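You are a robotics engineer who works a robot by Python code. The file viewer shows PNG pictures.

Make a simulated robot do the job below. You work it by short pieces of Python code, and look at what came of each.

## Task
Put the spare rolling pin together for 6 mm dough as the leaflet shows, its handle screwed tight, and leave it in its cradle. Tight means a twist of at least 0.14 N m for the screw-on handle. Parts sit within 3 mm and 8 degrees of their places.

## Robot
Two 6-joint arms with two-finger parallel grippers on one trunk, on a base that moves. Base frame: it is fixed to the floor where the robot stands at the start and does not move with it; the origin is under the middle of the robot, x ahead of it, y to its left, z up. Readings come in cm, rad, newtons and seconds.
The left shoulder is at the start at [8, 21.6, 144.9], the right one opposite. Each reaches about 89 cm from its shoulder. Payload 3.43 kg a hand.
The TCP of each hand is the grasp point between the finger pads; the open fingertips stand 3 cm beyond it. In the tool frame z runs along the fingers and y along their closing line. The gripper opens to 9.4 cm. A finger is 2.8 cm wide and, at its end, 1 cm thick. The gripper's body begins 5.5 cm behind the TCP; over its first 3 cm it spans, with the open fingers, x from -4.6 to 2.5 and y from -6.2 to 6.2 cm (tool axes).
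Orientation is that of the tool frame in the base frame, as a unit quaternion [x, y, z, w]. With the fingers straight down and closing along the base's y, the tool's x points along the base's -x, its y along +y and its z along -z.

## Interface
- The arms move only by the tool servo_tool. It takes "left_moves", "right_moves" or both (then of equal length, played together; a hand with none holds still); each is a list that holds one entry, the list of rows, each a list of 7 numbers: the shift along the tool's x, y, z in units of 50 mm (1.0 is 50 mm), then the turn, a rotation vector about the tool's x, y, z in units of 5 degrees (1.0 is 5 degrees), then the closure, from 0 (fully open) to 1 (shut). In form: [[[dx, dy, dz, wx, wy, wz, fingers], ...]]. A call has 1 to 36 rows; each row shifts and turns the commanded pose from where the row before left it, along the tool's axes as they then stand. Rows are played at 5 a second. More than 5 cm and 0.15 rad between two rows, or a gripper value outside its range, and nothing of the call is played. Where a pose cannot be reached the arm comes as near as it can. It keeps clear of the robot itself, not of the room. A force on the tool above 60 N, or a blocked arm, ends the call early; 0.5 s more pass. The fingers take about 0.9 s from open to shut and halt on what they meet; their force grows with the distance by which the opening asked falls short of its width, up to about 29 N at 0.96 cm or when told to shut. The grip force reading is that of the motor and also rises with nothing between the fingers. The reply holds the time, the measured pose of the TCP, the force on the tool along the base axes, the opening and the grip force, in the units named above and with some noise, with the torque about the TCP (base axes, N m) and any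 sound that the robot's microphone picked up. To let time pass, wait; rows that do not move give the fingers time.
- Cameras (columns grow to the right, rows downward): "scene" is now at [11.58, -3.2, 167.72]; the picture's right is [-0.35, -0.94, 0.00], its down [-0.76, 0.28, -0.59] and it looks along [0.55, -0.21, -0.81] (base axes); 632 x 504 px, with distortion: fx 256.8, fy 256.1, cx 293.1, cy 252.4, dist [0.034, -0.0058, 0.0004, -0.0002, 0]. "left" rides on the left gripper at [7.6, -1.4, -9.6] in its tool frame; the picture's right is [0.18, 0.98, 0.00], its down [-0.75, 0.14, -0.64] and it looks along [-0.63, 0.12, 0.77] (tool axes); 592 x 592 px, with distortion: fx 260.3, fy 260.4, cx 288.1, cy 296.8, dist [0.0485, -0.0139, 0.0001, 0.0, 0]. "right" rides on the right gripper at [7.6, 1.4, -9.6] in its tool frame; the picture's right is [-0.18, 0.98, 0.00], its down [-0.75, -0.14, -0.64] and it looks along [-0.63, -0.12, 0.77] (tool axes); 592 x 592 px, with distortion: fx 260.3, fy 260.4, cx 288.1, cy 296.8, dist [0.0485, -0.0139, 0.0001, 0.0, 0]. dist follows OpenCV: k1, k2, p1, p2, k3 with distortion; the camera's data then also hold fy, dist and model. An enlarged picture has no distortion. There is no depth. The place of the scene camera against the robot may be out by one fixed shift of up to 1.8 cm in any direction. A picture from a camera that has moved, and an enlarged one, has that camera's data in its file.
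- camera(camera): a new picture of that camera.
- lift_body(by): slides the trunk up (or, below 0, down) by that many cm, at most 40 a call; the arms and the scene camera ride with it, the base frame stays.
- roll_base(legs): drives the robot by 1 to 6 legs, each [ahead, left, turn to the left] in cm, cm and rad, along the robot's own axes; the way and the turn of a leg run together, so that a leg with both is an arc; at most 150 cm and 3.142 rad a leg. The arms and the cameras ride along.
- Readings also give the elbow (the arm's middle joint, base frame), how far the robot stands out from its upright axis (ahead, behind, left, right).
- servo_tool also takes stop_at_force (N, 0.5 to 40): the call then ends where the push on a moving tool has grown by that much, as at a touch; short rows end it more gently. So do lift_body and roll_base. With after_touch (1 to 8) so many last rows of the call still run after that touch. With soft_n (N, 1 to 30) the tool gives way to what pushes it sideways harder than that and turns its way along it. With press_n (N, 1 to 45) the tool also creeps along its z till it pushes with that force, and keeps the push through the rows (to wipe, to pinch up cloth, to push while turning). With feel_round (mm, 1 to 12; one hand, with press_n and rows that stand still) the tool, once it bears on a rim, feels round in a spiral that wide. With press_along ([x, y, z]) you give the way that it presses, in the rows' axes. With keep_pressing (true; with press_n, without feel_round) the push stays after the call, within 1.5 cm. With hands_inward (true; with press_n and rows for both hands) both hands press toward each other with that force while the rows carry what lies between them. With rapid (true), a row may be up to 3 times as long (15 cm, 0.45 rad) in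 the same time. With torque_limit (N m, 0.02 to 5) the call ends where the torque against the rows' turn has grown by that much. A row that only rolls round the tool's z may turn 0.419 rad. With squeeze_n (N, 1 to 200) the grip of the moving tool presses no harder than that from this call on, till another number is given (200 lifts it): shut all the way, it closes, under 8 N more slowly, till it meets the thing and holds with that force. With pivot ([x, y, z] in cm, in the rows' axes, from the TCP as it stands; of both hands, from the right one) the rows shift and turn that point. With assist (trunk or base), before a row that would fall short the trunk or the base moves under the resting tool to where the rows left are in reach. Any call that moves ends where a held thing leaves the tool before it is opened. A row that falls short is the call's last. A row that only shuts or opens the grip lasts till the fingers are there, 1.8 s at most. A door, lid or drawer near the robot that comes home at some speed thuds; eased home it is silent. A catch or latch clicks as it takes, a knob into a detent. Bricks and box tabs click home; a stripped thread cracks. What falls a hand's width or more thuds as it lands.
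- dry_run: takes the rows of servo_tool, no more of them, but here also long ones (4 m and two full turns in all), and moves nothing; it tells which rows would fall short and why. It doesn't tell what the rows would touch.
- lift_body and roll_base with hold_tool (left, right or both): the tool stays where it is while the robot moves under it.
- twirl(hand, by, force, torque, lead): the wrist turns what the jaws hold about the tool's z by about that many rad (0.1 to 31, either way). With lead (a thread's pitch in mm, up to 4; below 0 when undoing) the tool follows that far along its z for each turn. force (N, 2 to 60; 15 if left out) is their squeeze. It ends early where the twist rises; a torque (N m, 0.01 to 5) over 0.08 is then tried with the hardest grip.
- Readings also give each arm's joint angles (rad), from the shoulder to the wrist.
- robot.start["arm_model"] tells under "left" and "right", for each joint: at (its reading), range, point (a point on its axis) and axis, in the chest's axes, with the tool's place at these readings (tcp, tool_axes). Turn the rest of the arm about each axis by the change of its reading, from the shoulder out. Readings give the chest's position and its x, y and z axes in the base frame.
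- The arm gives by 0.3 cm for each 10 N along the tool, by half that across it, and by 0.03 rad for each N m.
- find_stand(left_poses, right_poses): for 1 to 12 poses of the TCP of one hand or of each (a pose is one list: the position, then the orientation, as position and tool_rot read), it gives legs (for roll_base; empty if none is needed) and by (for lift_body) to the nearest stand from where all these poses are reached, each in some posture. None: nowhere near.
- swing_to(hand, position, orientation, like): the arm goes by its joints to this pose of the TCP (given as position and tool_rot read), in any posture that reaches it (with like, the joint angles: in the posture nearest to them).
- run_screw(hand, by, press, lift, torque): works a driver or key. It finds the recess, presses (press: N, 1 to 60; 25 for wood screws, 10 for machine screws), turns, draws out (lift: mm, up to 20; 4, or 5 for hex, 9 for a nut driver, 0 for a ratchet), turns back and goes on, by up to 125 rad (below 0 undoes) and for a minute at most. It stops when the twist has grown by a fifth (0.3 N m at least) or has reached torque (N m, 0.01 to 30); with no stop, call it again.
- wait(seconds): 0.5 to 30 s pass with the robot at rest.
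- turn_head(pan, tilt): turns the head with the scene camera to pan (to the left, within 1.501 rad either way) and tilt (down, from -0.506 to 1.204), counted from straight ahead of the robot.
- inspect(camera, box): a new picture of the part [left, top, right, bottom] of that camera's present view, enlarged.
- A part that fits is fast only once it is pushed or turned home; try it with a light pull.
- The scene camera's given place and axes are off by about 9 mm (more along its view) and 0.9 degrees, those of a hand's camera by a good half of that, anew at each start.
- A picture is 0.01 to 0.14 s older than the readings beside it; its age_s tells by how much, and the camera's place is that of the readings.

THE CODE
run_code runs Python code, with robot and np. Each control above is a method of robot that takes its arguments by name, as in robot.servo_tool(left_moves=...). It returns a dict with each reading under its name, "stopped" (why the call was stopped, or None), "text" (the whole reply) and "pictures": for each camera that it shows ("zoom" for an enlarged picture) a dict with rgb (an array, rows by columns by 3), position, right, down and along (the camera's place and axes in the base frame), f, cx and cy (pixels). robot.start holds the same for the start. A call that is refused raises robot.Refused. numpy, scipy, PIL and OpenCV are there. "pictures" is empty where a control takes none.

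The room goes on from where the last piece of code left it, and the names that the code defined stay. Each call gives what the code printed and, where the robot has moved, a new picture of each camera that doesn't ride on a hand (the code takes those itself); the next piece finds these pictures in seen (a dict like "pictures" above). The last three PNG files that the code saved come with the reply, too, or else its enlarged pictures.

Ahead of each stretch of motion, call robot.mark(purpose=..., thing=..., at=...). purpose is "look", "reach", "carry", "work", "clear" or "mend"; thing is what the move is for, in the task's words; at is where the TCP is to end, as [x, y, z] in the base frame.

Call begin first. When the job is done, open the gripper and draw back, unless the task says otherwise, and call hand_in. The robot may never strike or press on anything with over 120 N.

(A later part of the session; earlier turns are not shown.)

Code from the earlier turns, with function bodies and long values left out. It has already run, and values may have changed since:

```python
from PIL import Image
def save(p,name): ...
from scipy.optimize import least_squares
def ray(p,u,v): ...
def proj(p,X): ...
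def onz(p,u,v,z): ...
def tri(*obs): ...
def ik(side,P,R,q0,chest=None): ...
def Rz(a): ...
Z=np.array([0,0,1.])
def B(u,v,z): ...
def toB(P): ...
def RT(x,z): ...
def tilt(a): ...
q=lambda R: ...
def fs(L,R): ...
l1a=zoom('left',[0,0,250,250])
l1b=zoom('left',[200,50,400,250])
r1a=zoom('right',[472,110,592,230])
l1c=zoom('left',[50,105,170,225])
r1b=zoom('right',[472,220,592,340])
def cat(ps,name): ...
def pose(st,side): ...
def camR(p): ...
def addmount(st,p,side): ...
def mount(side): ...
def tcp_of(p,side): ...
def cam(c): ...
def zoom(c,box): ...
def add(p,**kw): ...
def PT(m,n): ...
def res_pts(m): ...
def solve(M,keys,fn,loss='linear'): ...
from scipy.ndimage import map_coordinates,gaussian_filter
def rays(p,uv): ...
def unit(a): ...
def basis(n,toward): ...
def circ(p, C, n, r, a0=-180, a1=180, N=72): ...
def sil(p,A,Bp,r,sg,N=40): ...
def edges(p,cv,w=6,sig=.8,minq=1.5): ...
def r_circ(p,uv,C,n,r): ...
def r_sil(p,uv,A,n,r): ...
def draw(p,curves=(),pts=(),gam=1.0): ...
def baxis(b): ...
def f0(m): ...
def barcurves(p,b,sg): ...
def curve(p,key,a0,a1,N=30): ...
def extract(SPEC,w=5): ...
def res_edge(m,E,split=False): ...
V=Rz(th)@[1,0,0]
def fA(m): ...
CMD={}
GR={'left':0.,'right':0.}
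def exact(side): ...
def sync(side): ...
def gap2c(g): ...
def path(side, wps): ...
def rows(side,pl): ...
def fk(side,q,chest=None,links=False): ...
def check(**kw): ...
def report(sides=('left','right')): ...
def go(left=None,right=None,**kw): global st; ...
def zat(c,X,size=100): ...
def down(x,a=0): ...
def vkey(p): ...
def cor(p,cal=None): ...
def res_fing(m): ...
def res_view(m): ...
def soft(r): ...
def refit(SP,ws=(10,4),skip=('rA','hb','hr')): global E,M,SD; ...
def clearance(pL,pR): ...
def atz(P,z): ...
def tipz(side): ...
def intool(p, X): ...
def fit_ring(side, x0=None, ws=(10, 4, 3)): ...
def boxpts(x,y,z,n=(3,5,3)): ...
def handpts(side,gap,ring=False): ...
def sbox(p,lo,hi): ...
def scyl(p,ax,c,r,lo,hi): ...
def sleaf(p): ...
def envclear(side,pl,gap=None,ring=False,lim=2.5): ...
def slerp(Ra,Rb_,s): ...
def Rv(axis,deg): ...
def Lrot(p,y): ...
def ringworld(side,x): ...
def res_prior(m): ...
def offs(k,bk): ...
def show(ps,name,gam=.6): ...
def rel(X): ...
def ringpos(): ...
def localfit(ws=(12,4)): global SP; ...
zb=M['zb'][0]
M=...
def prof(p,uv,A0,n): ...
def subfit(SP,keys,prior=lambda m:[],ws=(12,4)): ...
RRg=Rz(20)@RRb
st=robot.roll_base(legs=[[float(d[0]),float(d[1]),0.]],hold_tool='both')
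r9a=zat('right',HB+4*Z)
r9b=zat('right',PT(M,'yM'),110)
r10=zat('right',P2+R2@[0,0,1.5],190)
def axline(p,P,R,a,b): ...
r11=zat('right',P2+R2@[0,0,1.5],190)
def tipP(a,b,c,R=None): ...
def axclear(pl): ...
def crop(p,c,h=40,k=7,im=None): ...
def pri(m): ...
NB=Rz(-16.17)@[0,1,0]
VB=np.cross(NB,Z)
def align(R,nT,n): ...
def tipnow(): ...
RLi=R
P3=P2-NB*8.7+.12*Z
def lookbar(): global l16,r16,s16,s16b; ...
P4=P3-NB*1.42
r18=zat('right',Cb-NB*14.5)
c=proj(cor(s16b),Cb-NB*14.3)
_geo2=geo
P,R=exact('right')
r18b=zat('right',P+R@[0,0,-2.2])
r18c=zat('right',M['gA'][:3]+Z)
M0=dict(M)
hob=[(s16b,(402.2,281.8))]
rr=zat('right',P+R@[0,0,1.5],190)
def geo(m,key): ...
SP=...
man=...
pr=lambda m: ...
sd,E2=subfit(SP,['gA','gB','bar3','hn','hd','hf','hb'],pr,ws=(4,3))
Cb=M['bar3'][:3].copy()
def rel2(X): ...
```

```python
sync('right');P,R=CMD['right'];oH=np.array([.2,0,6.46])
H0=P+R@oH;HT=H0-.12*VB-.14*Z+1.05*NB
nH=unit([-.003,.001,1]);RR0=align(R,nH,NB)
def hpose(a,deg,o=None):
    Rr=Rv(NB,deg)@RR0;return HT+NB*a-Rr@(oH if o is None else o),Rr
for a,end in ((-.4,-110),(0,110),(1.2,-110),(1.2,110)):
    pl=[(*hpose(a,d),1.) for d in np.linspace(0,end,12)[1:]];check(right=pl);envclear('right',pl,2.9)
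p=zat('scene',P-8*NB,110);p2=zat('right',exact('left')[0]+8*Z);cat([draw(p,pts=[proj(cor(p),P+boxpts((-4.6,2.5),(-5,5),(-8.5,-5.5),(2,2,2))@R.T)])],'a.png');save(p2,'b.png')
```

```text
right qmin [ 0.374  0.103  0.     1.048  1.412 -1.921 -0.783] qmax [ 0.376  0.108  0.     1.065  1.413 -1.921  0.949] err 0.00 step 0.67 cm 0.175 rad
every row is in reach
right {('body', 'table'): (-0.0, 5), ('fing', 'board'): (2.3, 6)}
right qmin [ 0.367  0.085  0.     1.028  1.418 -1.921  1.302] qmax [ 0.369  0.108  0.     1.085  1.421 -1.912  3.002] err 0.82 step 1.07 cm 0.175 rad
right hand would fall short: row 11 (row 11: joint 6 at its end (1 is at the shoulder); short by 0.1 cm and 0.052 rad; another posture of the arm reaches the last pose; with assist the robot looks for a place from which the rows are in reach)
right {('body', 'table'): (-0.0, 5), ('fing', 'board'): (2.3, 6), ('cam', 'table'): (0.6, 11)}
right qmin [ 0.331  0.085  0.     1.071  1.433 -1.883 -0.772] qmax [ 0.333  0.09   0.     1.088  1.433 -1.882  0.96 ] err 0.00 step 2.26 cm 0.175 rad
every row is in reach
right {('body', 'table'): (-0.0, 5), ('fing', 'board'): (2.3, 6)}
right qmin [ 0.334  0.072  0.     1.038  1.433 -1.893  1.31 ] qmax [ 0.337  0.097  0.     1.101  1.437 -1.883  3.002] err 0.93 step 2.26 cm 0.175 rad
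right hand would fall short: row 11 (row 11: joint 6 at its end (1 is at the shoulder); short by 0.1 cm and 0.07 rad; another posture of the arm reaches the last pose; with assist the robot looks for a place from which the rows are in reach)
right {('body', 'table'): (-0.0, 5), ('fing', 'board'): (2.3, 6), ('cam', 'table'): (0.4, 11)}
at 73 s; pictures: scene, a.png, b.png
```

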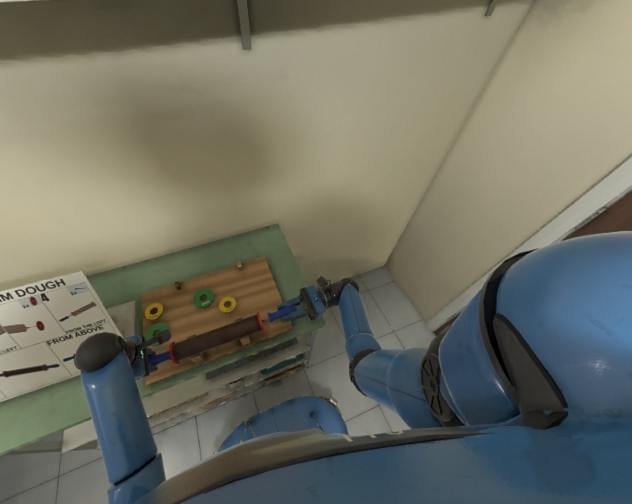

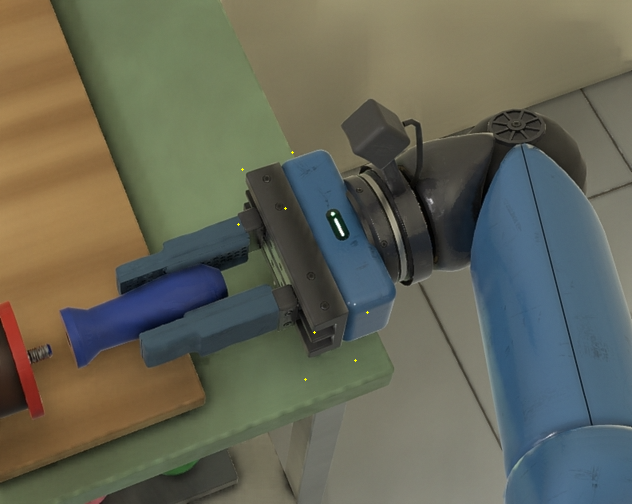

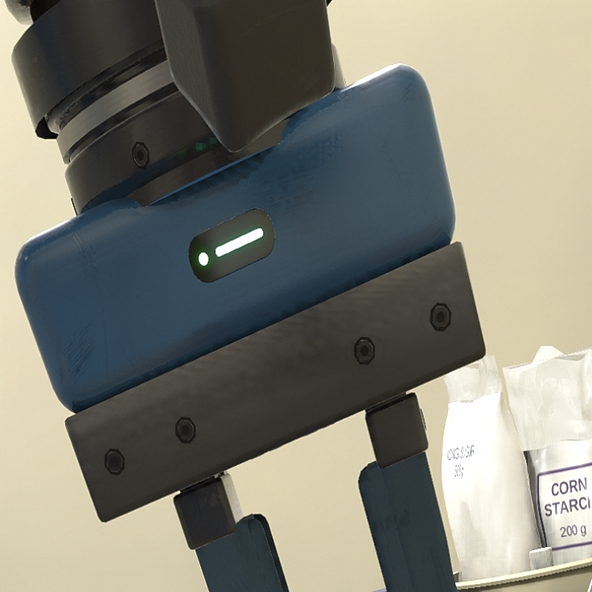

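```python
robot.mark(purpose='carry',thing='screw-on handle',at=hpose(0,-95)[0].tolist())
pl=[]
for s_ in np.r_[.04,np.linspace(.12,.96,11),1,1]:
    Pq,Rq=hpose(-1.05+.75*s_,-95*s_);pl.append((Pq+(1-s_)*(.12*VB+.14*Z),Rq,1.))
check(right=pl);go(right=pl)
def lookthread():
    global s19,r19
    P,R=exact('right');s19=zat('scene',Cb-NB*12+3*V);r19=zat('right',P+R@[0,0,7.5],125)
    c=proj(cor(s19),Cb-NB*14.);cat([crop(s19,c,56,5),np.array(Image.fromarray(draw(r19,gam=.6)).resize((560,560)))],'a.png')
    d=P+R@oH-HT;print('hole-target',np.array([d@NB,d@VB,d[2]]))
lookthread();save(s19,'b.png')
```

```text
right qmin [ 0.371  0.104  0.     1.044  1.406 -1.935 -0.523] qmax [ 0.392  0.113  0.     1.062  1.414 -1.918  1.058] err 0.00 step 0.07 cm 0.139 rad
every row is in reach
t 76.1 stopped None chest [ -5.515  20.849 138.89 ] ["right joints allow a turn about the tool's z of: [3.491, -2.443]"]
left [19.864 61.129 88.932] off [ 0.23  -0.005 -0.027] rot off [0.042 0.121 0.017] F [1.675 0.772 1.2  ] T [0.003 0.01  0.08 ] gap 2.89 28.4
right [-19.928  61.167  87.667] off [-0.137 -0.064  0.332] rot off [ 0.195  0.207 -0.042] F [ 1.114 -0.836 -1.7  ] T [ 0.001 -0.032  0.   ] gap 2.83 29.1
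crop origin 317 239 scale 5
hole-target [-0.437 -0.059  0.356]
at 76 s; pictures: scene, a.png, b.png
```

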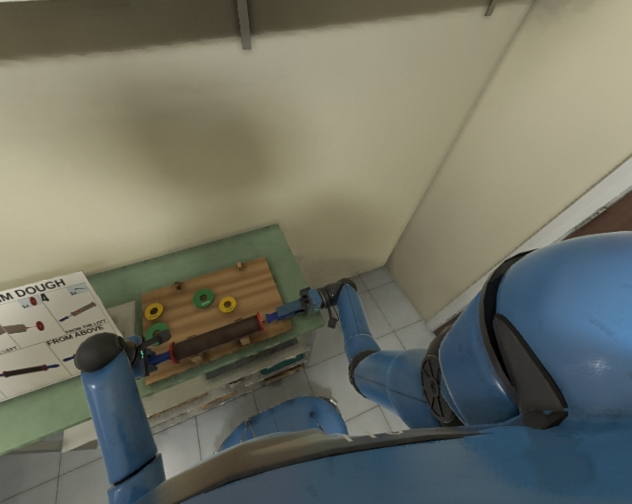

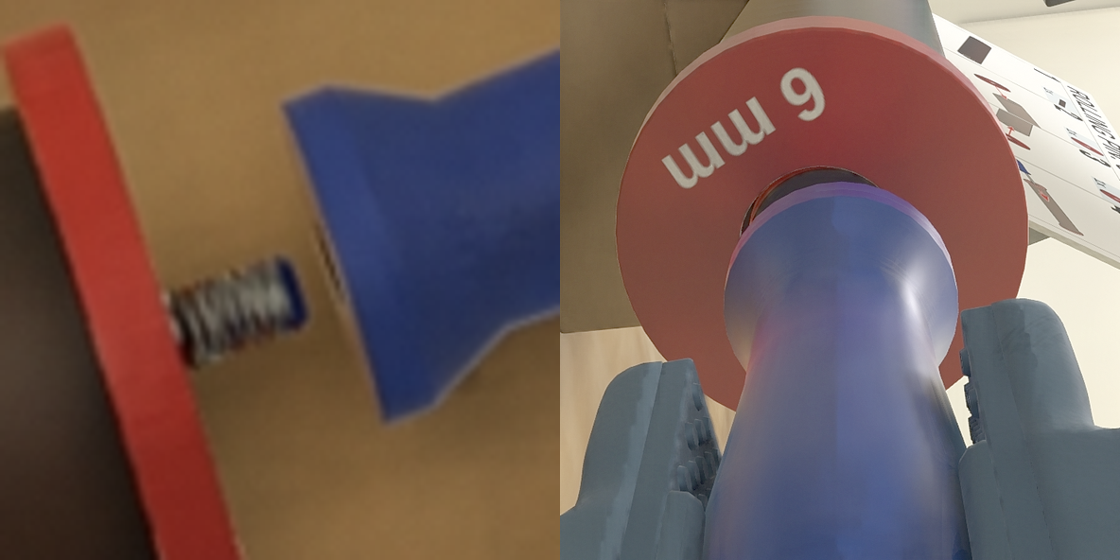

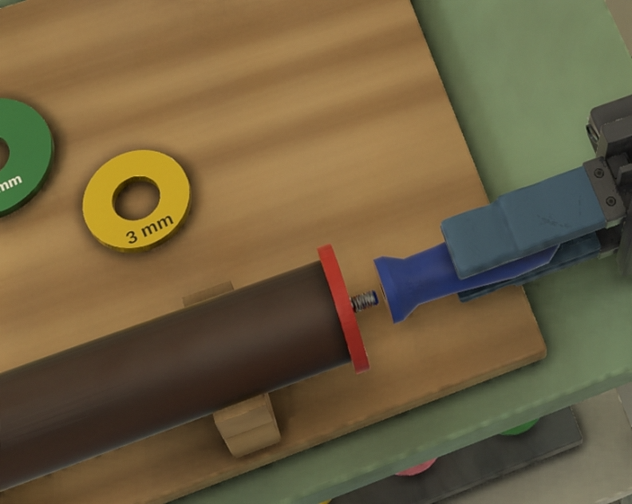

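```python
def fithandle(tipuv=None):
    global SP,M0
    P,R=exact('right');M['hn']=np.r_[P+R@oH,-16.15,0];M0=dict(M)
    rb=zat('right',P+R@[0,0,-2.2]);rc=zat('right',M['gA'][:3]+R[:,0])
    SP=[(r19,('H',0),-50,50),(r19,('H',1),70,110),(r19,('H',1),-110,-70),(rb,('Ht',),-180,180),(r19,('Ro','gB',-1),75,110),(r19,('Ro','gB',-1),-110,-75),(r19,('Ro','gB',1),-50,50),(rc,('Ro','gA',1),-60,60),(rc,('face','bar3',1),-70,70),
    (s19,('ro','yM'),100,260),(s19,('sil','bar3',1),-11.5,-9),(s19,('sil','bar3',-1),-11.5,-9),(s19,('sil','bar3',1),-4,2),(s19,('Ro','gB',-1),-60,60)]
    k=vkey(r19);M[k]=np.zeros(6)
    EH=extract(SP[:4],5)
    SPb=SP[4:]
    subfit(SPb,['gA','gB','bar3','hn'],lambda m:np.r_[pri(m),soft(res_edge(m,EH))*.6,np.concatenate([(proj(cor(p,m),m['hn'][:3])-uv)/.3 for p,uv in hob])],ws=(14,8,4))
    print(toB(M['bar3'][:3]),offs('gB','bar3'));print('handle',offs('hn','bar3'))
    print('hole in tool',intool(r19,M['hn'][:3])[0],'top',intool(r19,M['hn'][:3]-baxis(M['hn'])*M['hd'][0])[0])
    if tipuv is not None:
        for dz in (-.08,0,.08): print(rel2(onz(cor(s19),*tipuv,M['bar3'][2]+dz)))
    show([r19,rc],'c.png')
o_=np.array([317,239])-.4
hob=[(s19,o_+np.array([333,262])/5)]
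fithandle(o_+np.array([297,290])/5)
```

```text
res 0.40 [('r', array([-0.012,  0.107, -0.005])), ('s', array([-0.   ,  0.009, -0.015]))]
[ 0.947 61.257 87.429] (array([-12.442,   0.053,  -0.033]), array([0.1  , 0.393]))
handle (array([-14.483,  -0.086,   0.239]), array([0.116, 0.051]))
hole in tool [0.197 0.008 6.472] top [ 0.197 -0.008 -2.302]
[-14.09   -0.093  -0.049]
[-14.087  -0.124   0.031]
[-14.083  -0.155   0.111]
at 76 s; pictures: c.png
```

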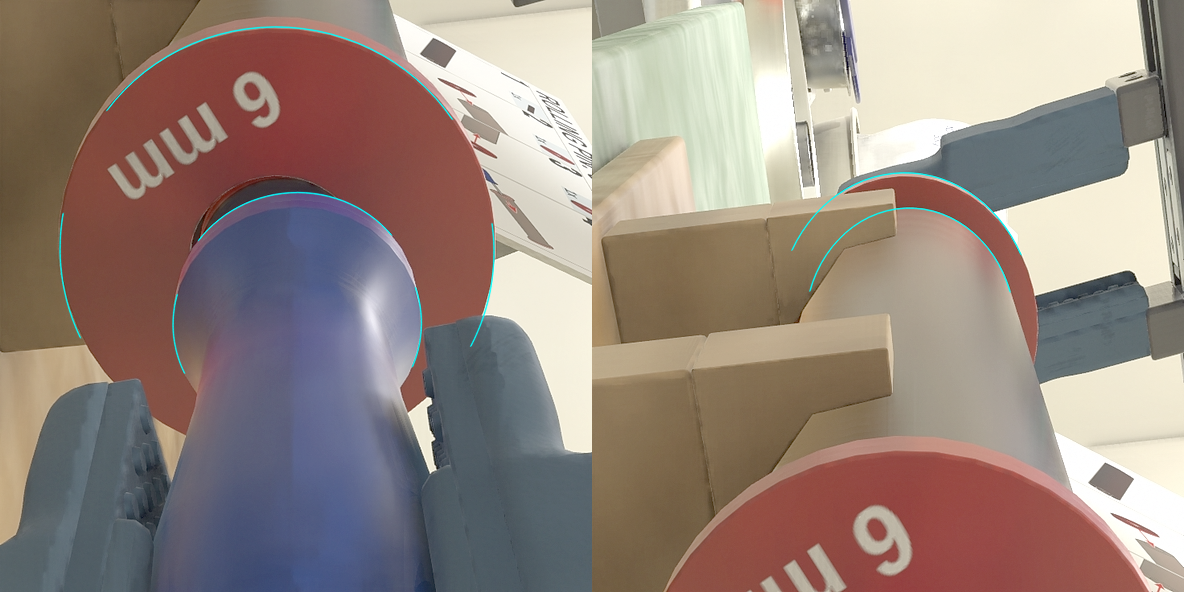

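```python
sync('right');P,R=CMD['right'];HT=P+R@oH-.04*VB-.21*Z+.395*NB
go(right=path('right',[(3,HT-.17*NB-R@oH,R,1)]))
lookthread()
```

```text
t 77.2 stopped None chest [ -5.518  20.839 138.89 ] ["right joints allow a turn about the tool's z of: [3.491, -2.443]"]
left [19.854 61.132 88.932] off [ 0.219 -0.002 -0.027] rot off [0.039 0.118 0.015] F [2.183 0.732 1.   ] T [-0.026  0.018  0.11 ] gap 2.89 29.4
right [-19.602  61.195  87.28 ] off [ 0.101  0.067 -0.178] rot off [ 0.146 -0.106  0.096] F [ 0.302  0.33  -0.5  ] T [ 0.004 -0.022 -0.05 ] gap 2.83 28.7
crop origin 317 239 scale 5
hole-target [-0.069  0.055 -0.189]
at 77 s; pictures: scene, a.png
```

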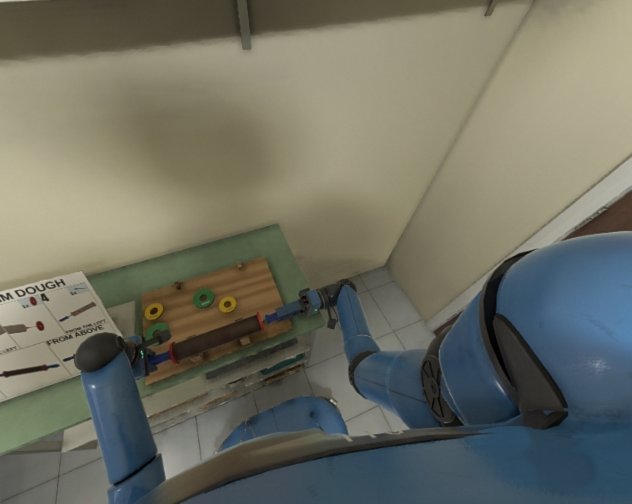

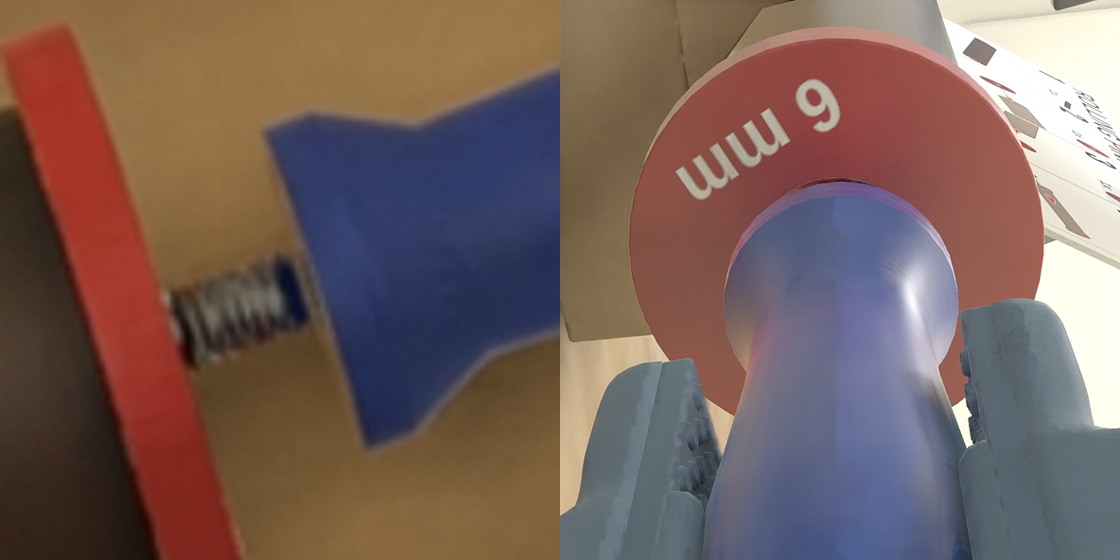

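```python
P,R=CMD['right']
robot.mark(purpose='work',thing='screw-on handle',at=(P+1.4*NB).tolist())
P+=0*VB
go(right=[(P+.03*VB+NB*d,R,1.) for d in (.1,.22,.34,.46,.58)],stop_at_force=3)
lookthread()
```

```text
t 78.4 stopped None chest [ -5.518  20.839 138.89 ] ["right joints allow a turn about the tool's z of: [3.491, -2.443]"]
left [19.849 61.123 88.931] off [ 0.215 -0.011 -0.028] rot off [0.042 0.109 0.009] F [1.73  0.236 0.2  ] T [0.008 0.029 0.11 ] gap 2.89 29.0
right [-19.145  61.237  87.281] off [-0.021  0.075 -0.177] rot off [ 0.196 -0.06  -0.029] F [-0.632 -0.029 -0.4  ] T [ 0.026 -0.018 -0.02 ] gap 2.83 28.6
crop origin 317 239 scale 5
hole-target [ 0.389  0.108 -0.183]
at 78 s; pictures: scene, a.png
```

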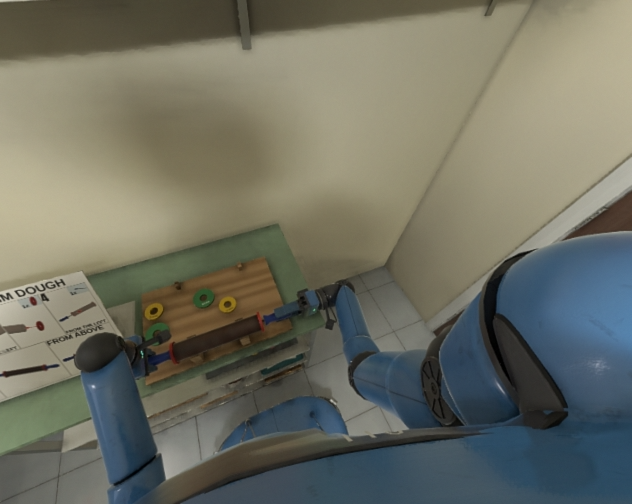

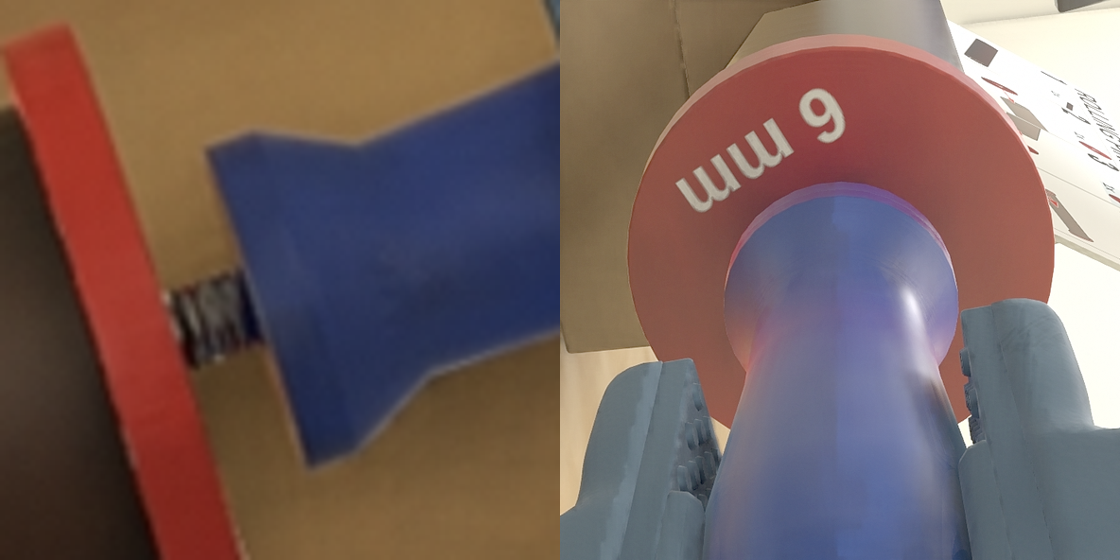

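```python
P,R=CMD['right']
go(right=[(P+NB*d,R,1.) for d in (.1,.2,.3,.4,.5,.6)],stop_at_force=3)
lookthread()
```

```text
t 79.8 stopped stopped in row 5 (right hand): the force on the tool changed by as much as was asked; the commanded pose now lies on the row's line, as far along as the tool got chest [ -5.54   20.835 138.89 ] ["right joints allow a turn about the tool's z of: [3.491, -2.443]", "stopped in row 5 (right hand): the force on the tool changed by as much as was asked; the commanded pose now lies on the row's line, as far along as the tool got"]
left [19.706 61.216 88.992] off [0.071 0.083 0.033] rot off [-0.04   0.12  -0.045] F [1.195 0.181 1.   ] T [-0.023  0.027  0.07 ] gap 2.89 29.0
right [-18.912  61.23   87.393] off [-0.389  0.065 -0.064] rot off [ 0.132 -0.038  0.001] F [-1.004  0.493  0.1  ] T [ 0.033 -0.03  -0.03 ] gap 2.83 29.2
crop origin 315 239 scale 5
hole-target [ 0.621  0.097 -0.068]
at 80 s; pictures: scene, a.png
```

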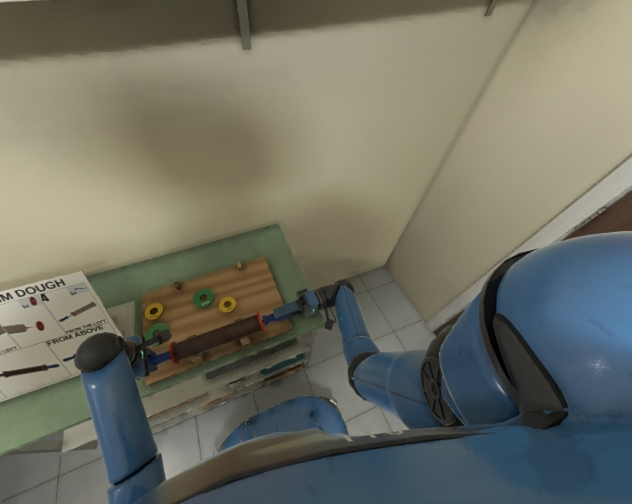

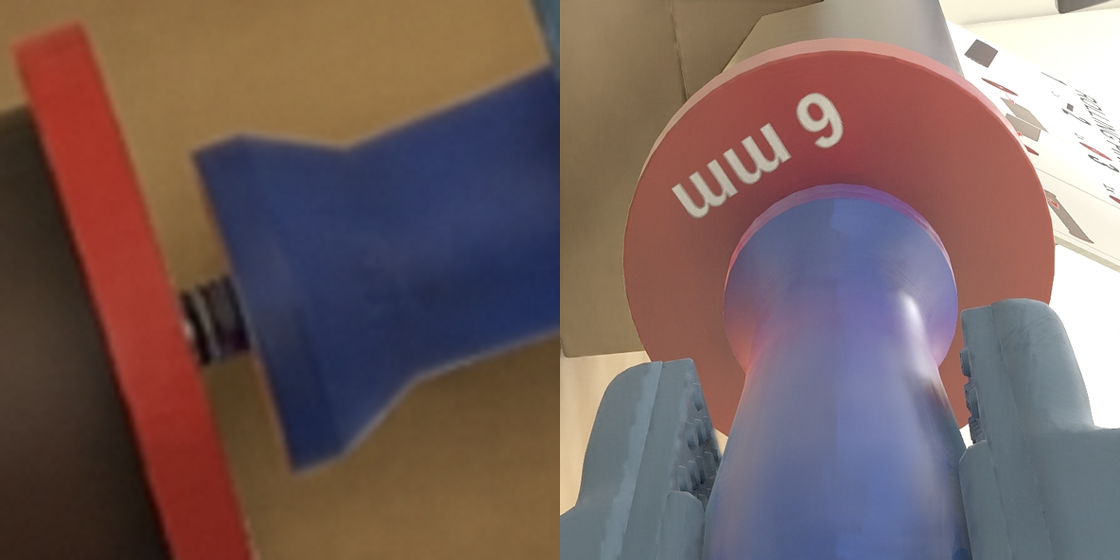

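```python
def roll(deg,n,g_=1.,**kw):
    global st
    st=robot.servo_tool(right_moves=[[[0,0,0,0,0,deg/n/5,g_]]*n],**kw);GR['right']=g_;sync('right');report()
    R=CMD['right'][1];print('roll',np.degrees(np.arctan2(R[:,0]@VB,R[2,0])))
def gapnow():
    # edges along the axis in the scene picture, at 1.1 cm either side of it
    p=s19;pc=cor(p);a=np.arange(-16,-11.5,.01);w=unit(np.cross(NB,pc['position']-Cb));out=[]
    for o in (-1.1,1.1):
        uv=proj(pc,Cb+a[:,None]*NB+o*w);c=np.stack([map_coordinates(gaussian_filter(p['rgb'][...,j].astype(float),.7),[uv[:,1],uv[:,0]],order=1) for j in range(3)],1)
        c/=c.sum(1)[:,None];bl=a[c[:,2]>.38];rd=a[c[:,0]>.58];out.append((bl.max(),rd.min(),rd.max()))
    o=np.mean(out,0);print('collar %.2f ring %.2f..%.2f gap %.2f'%(*o,o[1]-o[0]));return o[1]-o[0]
gapnow()
roll(190,10,pivot=[.2,0,0],press_n=4,torque_limit=.14)
lookthread();gapnow()
```

```text
collar -13.60 ring -12.93..-12.18 gap 0.67
t 82.4 stopped None chest [ -5.54   20.835 138.89 ] ["right joints allow a turn about the tool's z of: [0.175, -5.76]"]
left [19.766 61.226 88.993] off [0.132 0.092 0.034] rot off [ 0.003  0.201 -0.039] F [3.24  1.159 1.8  ] T [0.023 0.045 0.08 ] gap 2.89 28.8
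right [-18.722  60.883  87.315] off [0. 0. 0.] rot off [0. 0. 0.] F [-3.12   1.094  3.3  ] T [-0.063 -0.003  0.01 ] gap 2.83 29.6
roll 95.26300072390089
crop origin 316 239 scale 5
hole-target [ 0.81   0.153 -0.142]
collar -13.42 ring -12.88..-12.13 gap 0.54
at 82 s; pictures: scene, a.png
```

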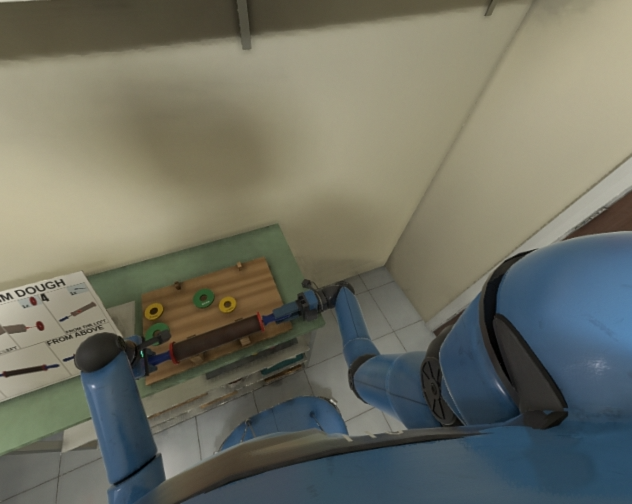

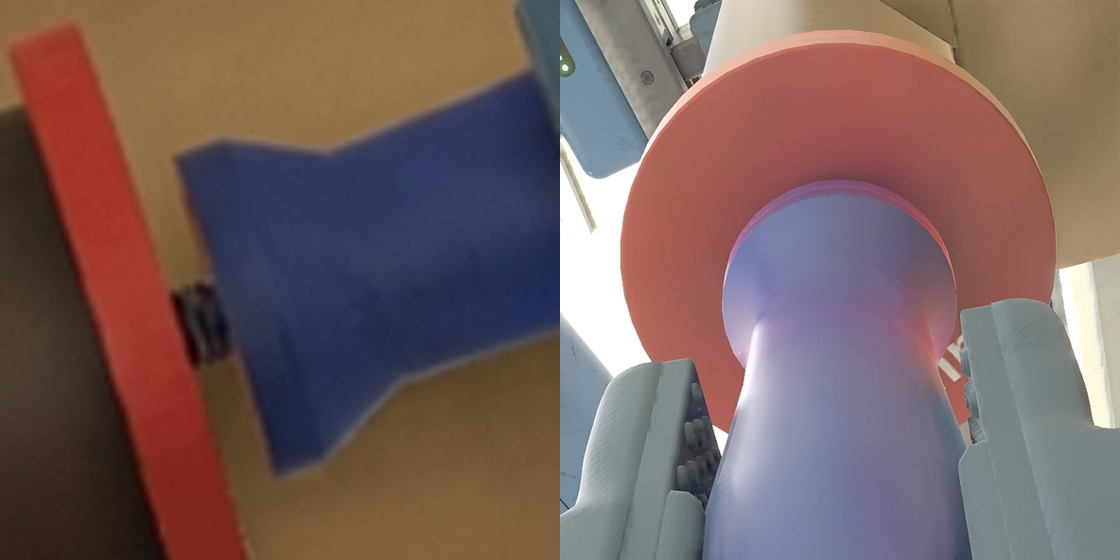

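```python
P,R=CMD['right']
pl=[(P-NB*d+.05*Z,R,1.) for d in (.15,.3,.42,.42,.42)]
go(right=pl);lookthread();gapnow()
```

```text
t 83.5 stopped None chest [ -5.489  20.831 138.9  ] ["right joints allow a turn about the tool's z of: [0.175, -5.76]"]
left [19.674 61.212 88.987] off [0.04  0.078 0.028] rot off [-0.067  0.08  -0.08 ] F [-1.882  0.327  0.7  ] T [-0.011  0.034  0.06 ] gap 2.89 28.9
right [-18.74   60.789  87.209] off [ 0.402 -0.092 -0.156] rot off [ 0.015 -0.106 -0.062] F [5.493 1.039 2.4  ] T [-0.01   0.003 -0.04 ] gap 2.83 29.4
crop origin 317 239 scale 5
hole-target [ 0.792  0.065 -0.26 ]
collar -13.53 ring -12.91..-12.21 gap 0.61
at 84 s; pictures: scene, a.png
```

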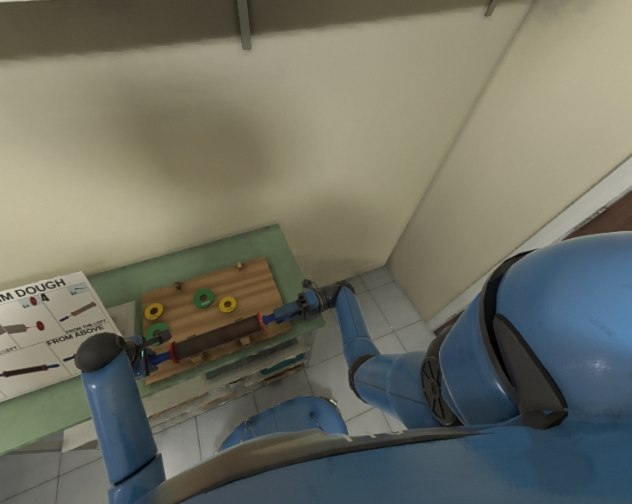

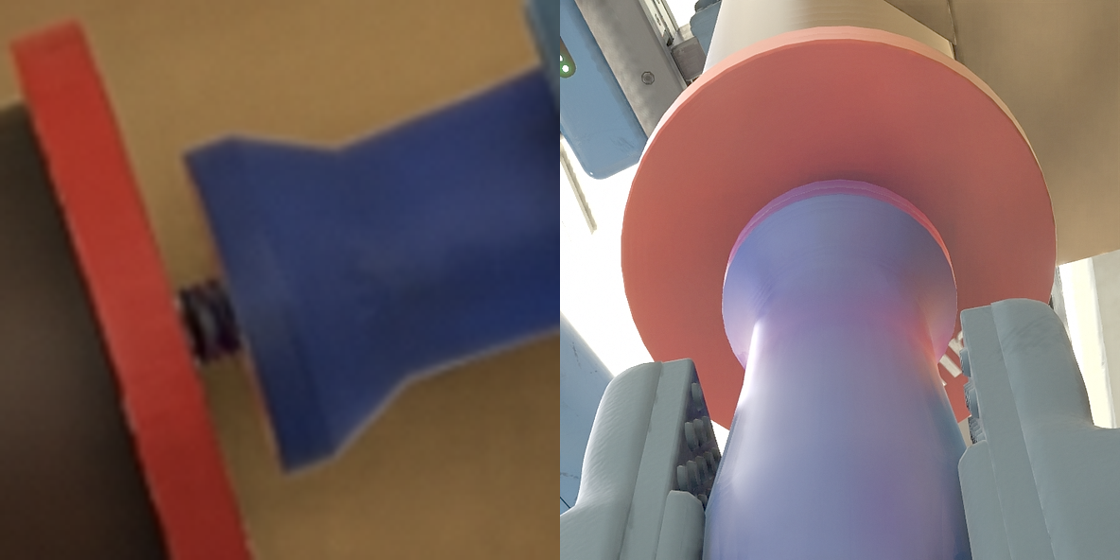

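```python
P,R=CMD['right'];go_=gap2c(3.9)
P1=P+NB*.27;P2=P1+R[:,0]*.23+.03*Z
pl=[(P1,R,1.),(P1,R,go_),(P2,Rv(R[:,2],-8)@R,go_)]+[(P2,Rv(R[:,2],-8-182*i/8)@R,go_) for i in range(1,9)]
rw=np.round(rows('right',pl),9).tolist()
st=robot.servo_tool(right_moves=[rw]);CMD['right']=pl[-1][:2];GR['right']=go_;report()
lookthread();gapnow()
def handle_in_tool():
    P,R=exact('right');pa=zat('right',P+R@[0,0,6.4]);pb=zat('right',P+R@[0,0,-2.3]);ca,cb=[cor(p,{'right':M['right']}) for p in (pa,pb)]
    x=np.array([0,0,6.46,0,0.]);L=M['hd'][0]
    def G(x):
        n=R@unit([x[3],x[4],1]);c=P+R@x[:3]
        return n,[(pa,ca,c,M['hf'][0],-50,50),(pa,ca,c-n*M['hf'][1],M['hf'][0],70,110),(pa,ca,c-n*M['hf'][1],M['hf'][0],-110,-70),(pb,cb,c-n*L,M['hd'][1],-180,180)]
    for w in (25,12,4):
        n,cs=G(x);es=[edges(p,circ(pc,c,n,r,a0,a1,30),w) for p,pc,c,r,a0,a1 in cs]
        def f(x):
            n,cs=G(x);return np.r_[np.concatenate([r_circ(pc,uv,c,n,r) for (p,pc,c,r,_,_),uv in zip(cs,es)]),(x[2]-6.46)/.2]
        s=least_squares(f,x,loss='soft_l1');x=s.x
    n,cs=G(x);print('collar in tool',x[:3],'at pads',x[:2]-6.2*x[3:],'tilt',np.degrees(x[3:]),'res %.2f'%np.median(np.abs(s.fun)))
    cat([draw(q_,[circ(pc,c,n,r,a0,a1) for p,pc,c,r,a0,a1 in cs if p is q_],gam=.6) for q_ in (pa,pb)],'b.png');return x
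xh=handle_in_tool()
```

```text
t 86.3 stopped None chest [ -5.472  20.93  138.85 ] ["right joints allow a turn about the tool's z of: [3.491, -2.443]"]
left [19.685 61.212 88.985] off [0.05  0.078 0.026] rot off [-0.043  0.069 -0.058] F [ 0.33  -0.302  1.3  ] T [-0.027 -0.023  0.04 ] gap 2.89 29.2
right [-18.94   60.987  87.257] off [-0.067 -0.125 -0.117] rot off [-0.321  0.043 -0.238] F [-0.316 -0.014  0.8  ] T [0.014 0.048 0.01 ] gap 3.94 0.0
crop origin 316 239 scale 5
hole-target [ 0.594 -0.114 -0.194]
collar -13.50 ring -12.90..-12.20 gap 0.60
collar in tool [ 0.042 -0.021  6.521] at pads [ 0.031 -0.012] tilt [ 0.097 -0.082] res 0.25
at 86 s; pictures: scene, a.png, b.png
```

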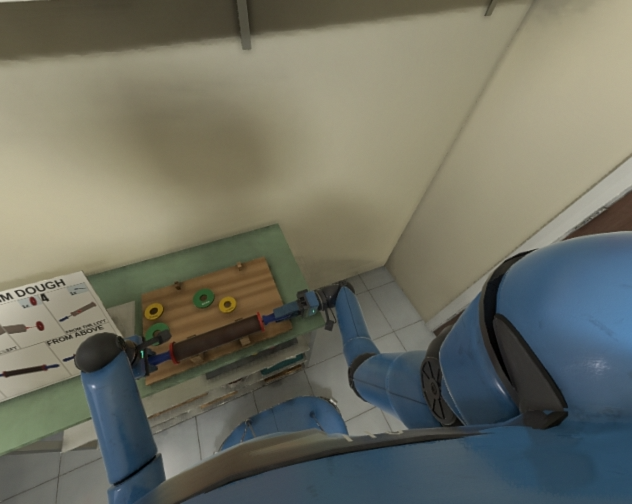

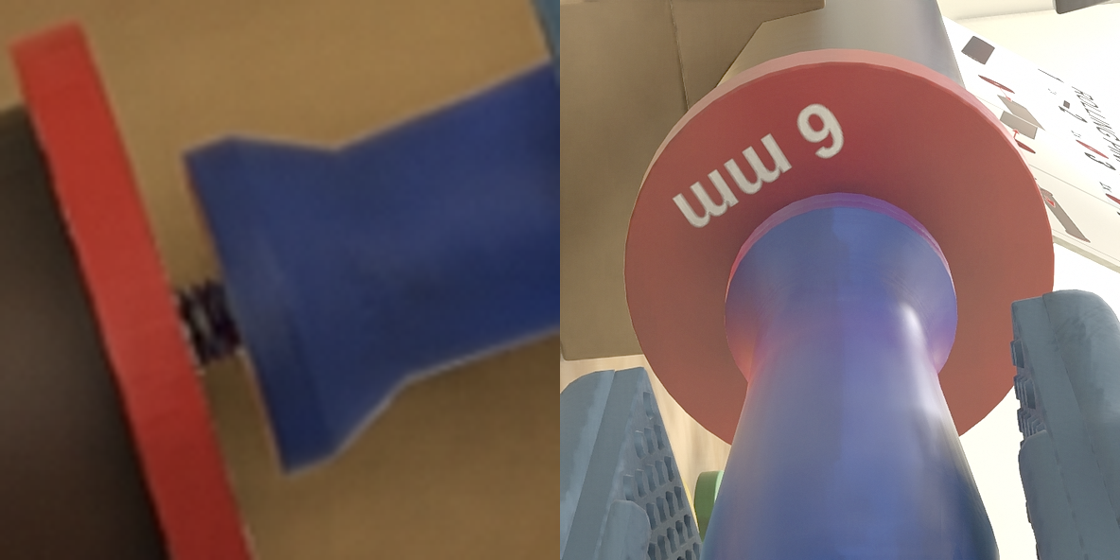

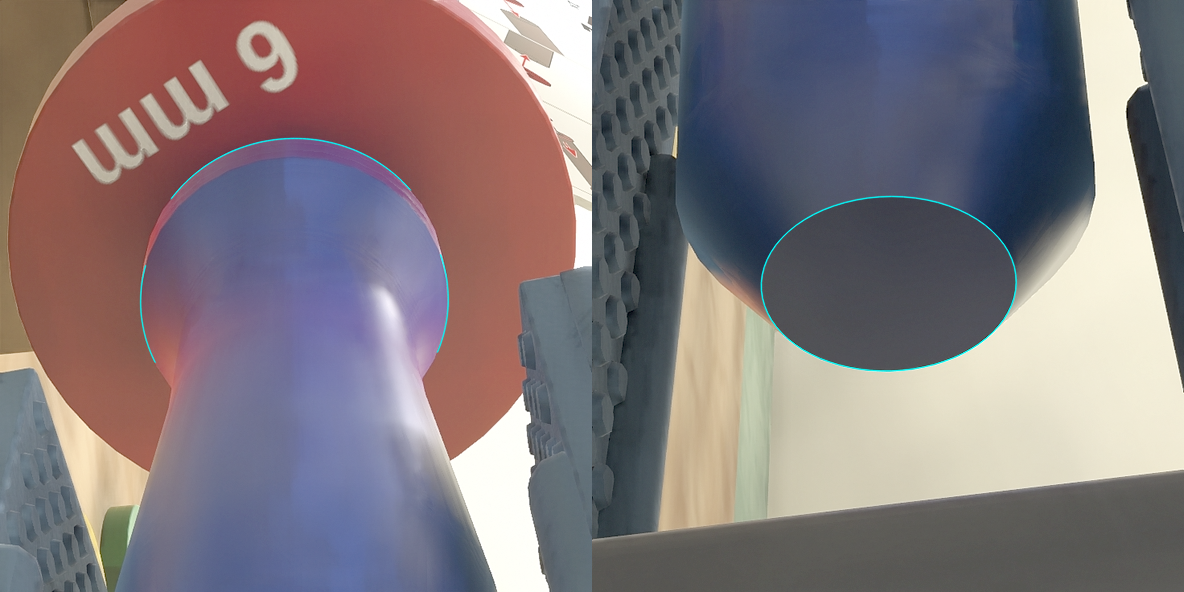

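```python
def brief():
    R=exact('right')[1]
    print('t',st['t'],st['stopped'],'roll %.0f'%np.degrees(np.arctan2(R[:,0]@VB,R[2,0])),'FR',toB(st['right_ft_force']),'TR',toB(st['right_wrist_torque']),'FL',toB(st['left_ft_force']),'TL',toB(st['left_wrist_torque']),st['right_finger_gap'],st['right_grip_force'],[l for l in st['text'].split('\n') if not l.startswith(('left','right','t:','trunk','robot x','stands','chest','head','stopped'))])
def fwd(deg=190,n=8,sq=12,lim=.14):
    global st
    st=robot.servo_tool(right_moves=[[[0,0,0,0,0,0,1.]]+[[0,0,0,0,0,deg/n/5,1.]]*n],squeeze_n=sq,torque_limit=lim);brief()
def back(deg=190,lead=.07):
    global st
    n=int(np.ceil((deg-8)/23.9))
    st=robot.servo_tool(right_moves=[[[0,0,0,0,0,0,go_],[0,0,lead/5,0,0,-8/5,go_]]+[[0,0,0,0,0,-(deg-8)/n/5,go_]]*n]);brief()
for i in range(2):
    fwd();lookthread();gp=gapnow()
    if st['stopped'] or gp<.2: break
    back();lookthread();gapnow();xh=handle_in_tool()
```

```text
t 89.4 None roll 95 FR [ 0.563  0.152 -0.3  ] TR [-0.017  0.015  0.02 ] FL [-0.112  1.071  1.7  ] TL [ 0.008 -0.044  0.06 ] 2.91 10.0 []
crop origin 316 239 scale 5
hole-target [ 0.689  0.336 -0.133]
collar -13.45 ring -12.90..-12.20 gap 0.54
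t 92.3 None roll -95 FR [-0.728 -0.001 -0.6  ] TR [ 0.015 -0.056  0.01 ] FL [-0.604  0.068  1.9  ] TL [-0.01   0.003  0.05 ] 3.93 0.0 []
crop origin 316 239 scale 5
hole-target [ 0.736 -0.051 -0.199]
collar -13.45 ring -12.91..-12.21 gap 0.53
collar in tool [ 0.044 -0.029  6.46 ] at pads [ 0.037 -0.001] tilt [ 0.061 -0.264] res 0.23
t 95.6 None roll 95 FR [1.935 1.322 0.6  ] TR [-0.001 -0.041  0.01 ] FL [-1.526  0.849  0.8  ] TL [0.015 0.017 0.05 ] 2.86 10.6 []
crop origin 317 239 scale 5
hole-target [ 0.865  0.363 -0.183]
collar -13.38 ring -12.90..-12.21 gap 0.48
t 98.4 None roll -95 FR [-0.604  0.068  0.5  ] TR [-0.003 -0.01   0.   ] FL [-0.11   0.343  0.4  ] TL [ 0.019 -0.005  0.08 ] 3.91 0.1 []
crop origin 316 239 scale 5
hole-target [ 0.677 -0.154 -0.146]
collar -13.37 ring -12.91..-12.21 gap 0.46
collar in tool [-0.    -0.033  6.49 ] at pads [-0.011 -0.024] tilt [ 0.099 -0.075] res 0.24
at 98 s; pictures: scene, a.png, b.png
```

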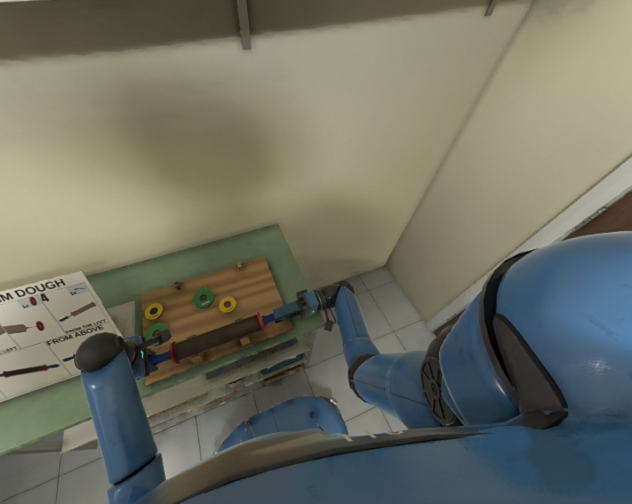

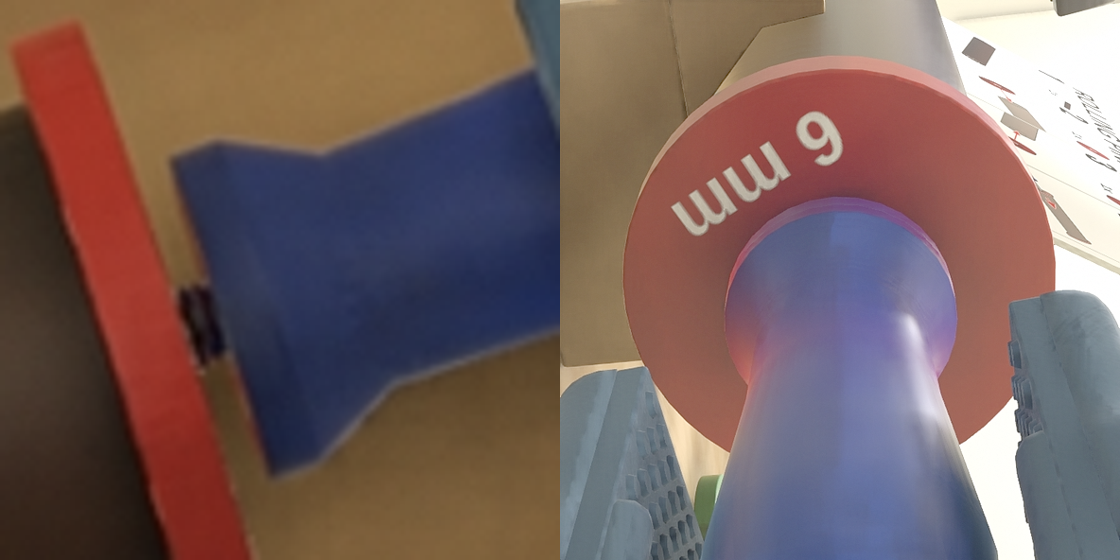

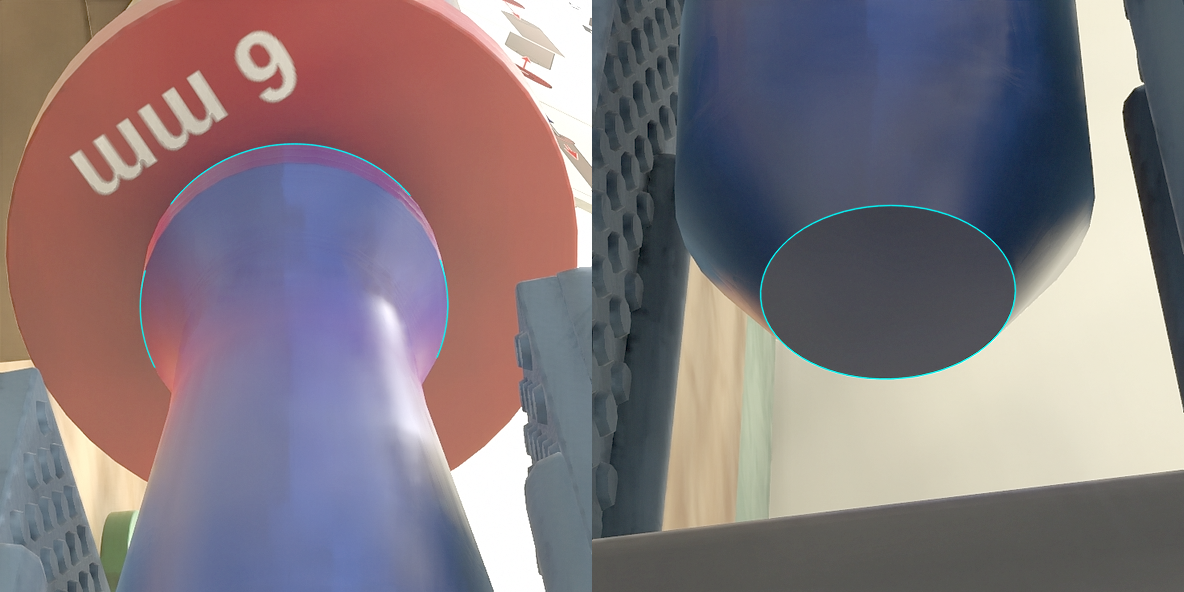

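```python
gp=.46
for i in range(7):
    fwd(n=8 if gp>.29 else 14);lookthread();g0=gp;gp=gapnow()
    if st['stopped'] or abs(toB(st['right_wrist_torque'])[0])>.08 or g0-gp<.025: break
    back()
```

```text
t 101.5 None roll 95 FR [-1.996  2.854  0.9  ] TR [ 0.018  0.172 -0.01 ] FL [ 0.838 -0.342  1.   ] TL [ 0.034 -0.062 -0.03 ] 2.91 10.3 []
crop origin 316 239 scale 5
hole-target [ 0.845  0.324 -0.14 ]
collar -13.30 ring -12.92..-12.18 gap 0.38
t 104.4 None roll -95 FR [ 0.015 -1.044  0.5  ] TR [0.034 0.011 0.   ] FL [-0.59  -0.248  0.8  ] TL [-0.005 -0.019  0.07 ] 3.91 0.1 []
t 107.2 None roll 95 FR [0.027 0.096 0.   ] TR [-0.     0.073 -0.04 ] FL [-0.03  1.36  0.6 ] TL [ 0.03 -0.04  0.09] 2.89 10.6 []
crop origin 316 239 scale 5
hole-target [ 0.923  0.435 -0.245]
collar -13.24 ring -12.92..-12.21 gap 0.32
t 110.1 None roll -95 FR [-0.686 -0.221  1.2  ] TR [-0.014  0.025 -0.01 ] FL [-0.11   0.343  0.8  ] TL [-0.033  0.03   0.08 ] 3.87 0.1 []
t 113.0 None roll 95 FR [ 0.77  -0.218  0.5  ] TR [0.009 0.07  0.02 ] FL [-0.276  0.494  1.3  ] TL [-0.017  0.015  0.02 ] 2.9 10.8 []
crop origin 316 239 scale 5
hole-target [ 1.067  0.267 -0.179]
collar -13.20 ring -12.92..-12.20 gap 0.28
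t 115.8 None roll -95 FR [-0.441  0.645 -0.5  ] TR [ 0.019 -0.005 -0.02 ] FL [-0.056  0.536  1.4  ] TL [-0.007  0.012  0.05 ] 3.88 0.0 []
t 119.9 None roll 95 FR [-0.561 -1.608  1.2  ] TR [-0.021 -0.036  0.03 ] FL [-0.139  0.975  0.3  ] TL [0.034 0.011 0.07 ] 2.88 9.4 []
crop origin 316 239 scale 5
hole-target [ 1.137  0.285 -0.202]
collar -13.12 ring -12.95..-12.18 gap 0.17
t 122.8 None roll -95 FR [-0.714 -0.317  0.9  ] TR [0.022 0.004 0.02 ] FL [-0.549 -0.468  1.   ] TL [ 0.004 -0.022  0.03 ] 3.87 0.0 []
t 126.0 stopped in row 10 (right hand): the torque grew by the amount asked; the commanded pose is now the measured one roll 4 FR [-0.096  0.027  0.   ] TR [0.218 0.    0.   ] FL [ 0.715 -0.411  0.5  ] TL [-0.196 -0.069  0.   ] 2.9 10.4 []
crop origin 316 239 scale 5
hole-target [1.097 0.14  0.055]
collar -13.07 ring -12.96..-12.17 gap 0.11
at 126 s; pictures: scene, a.png
```

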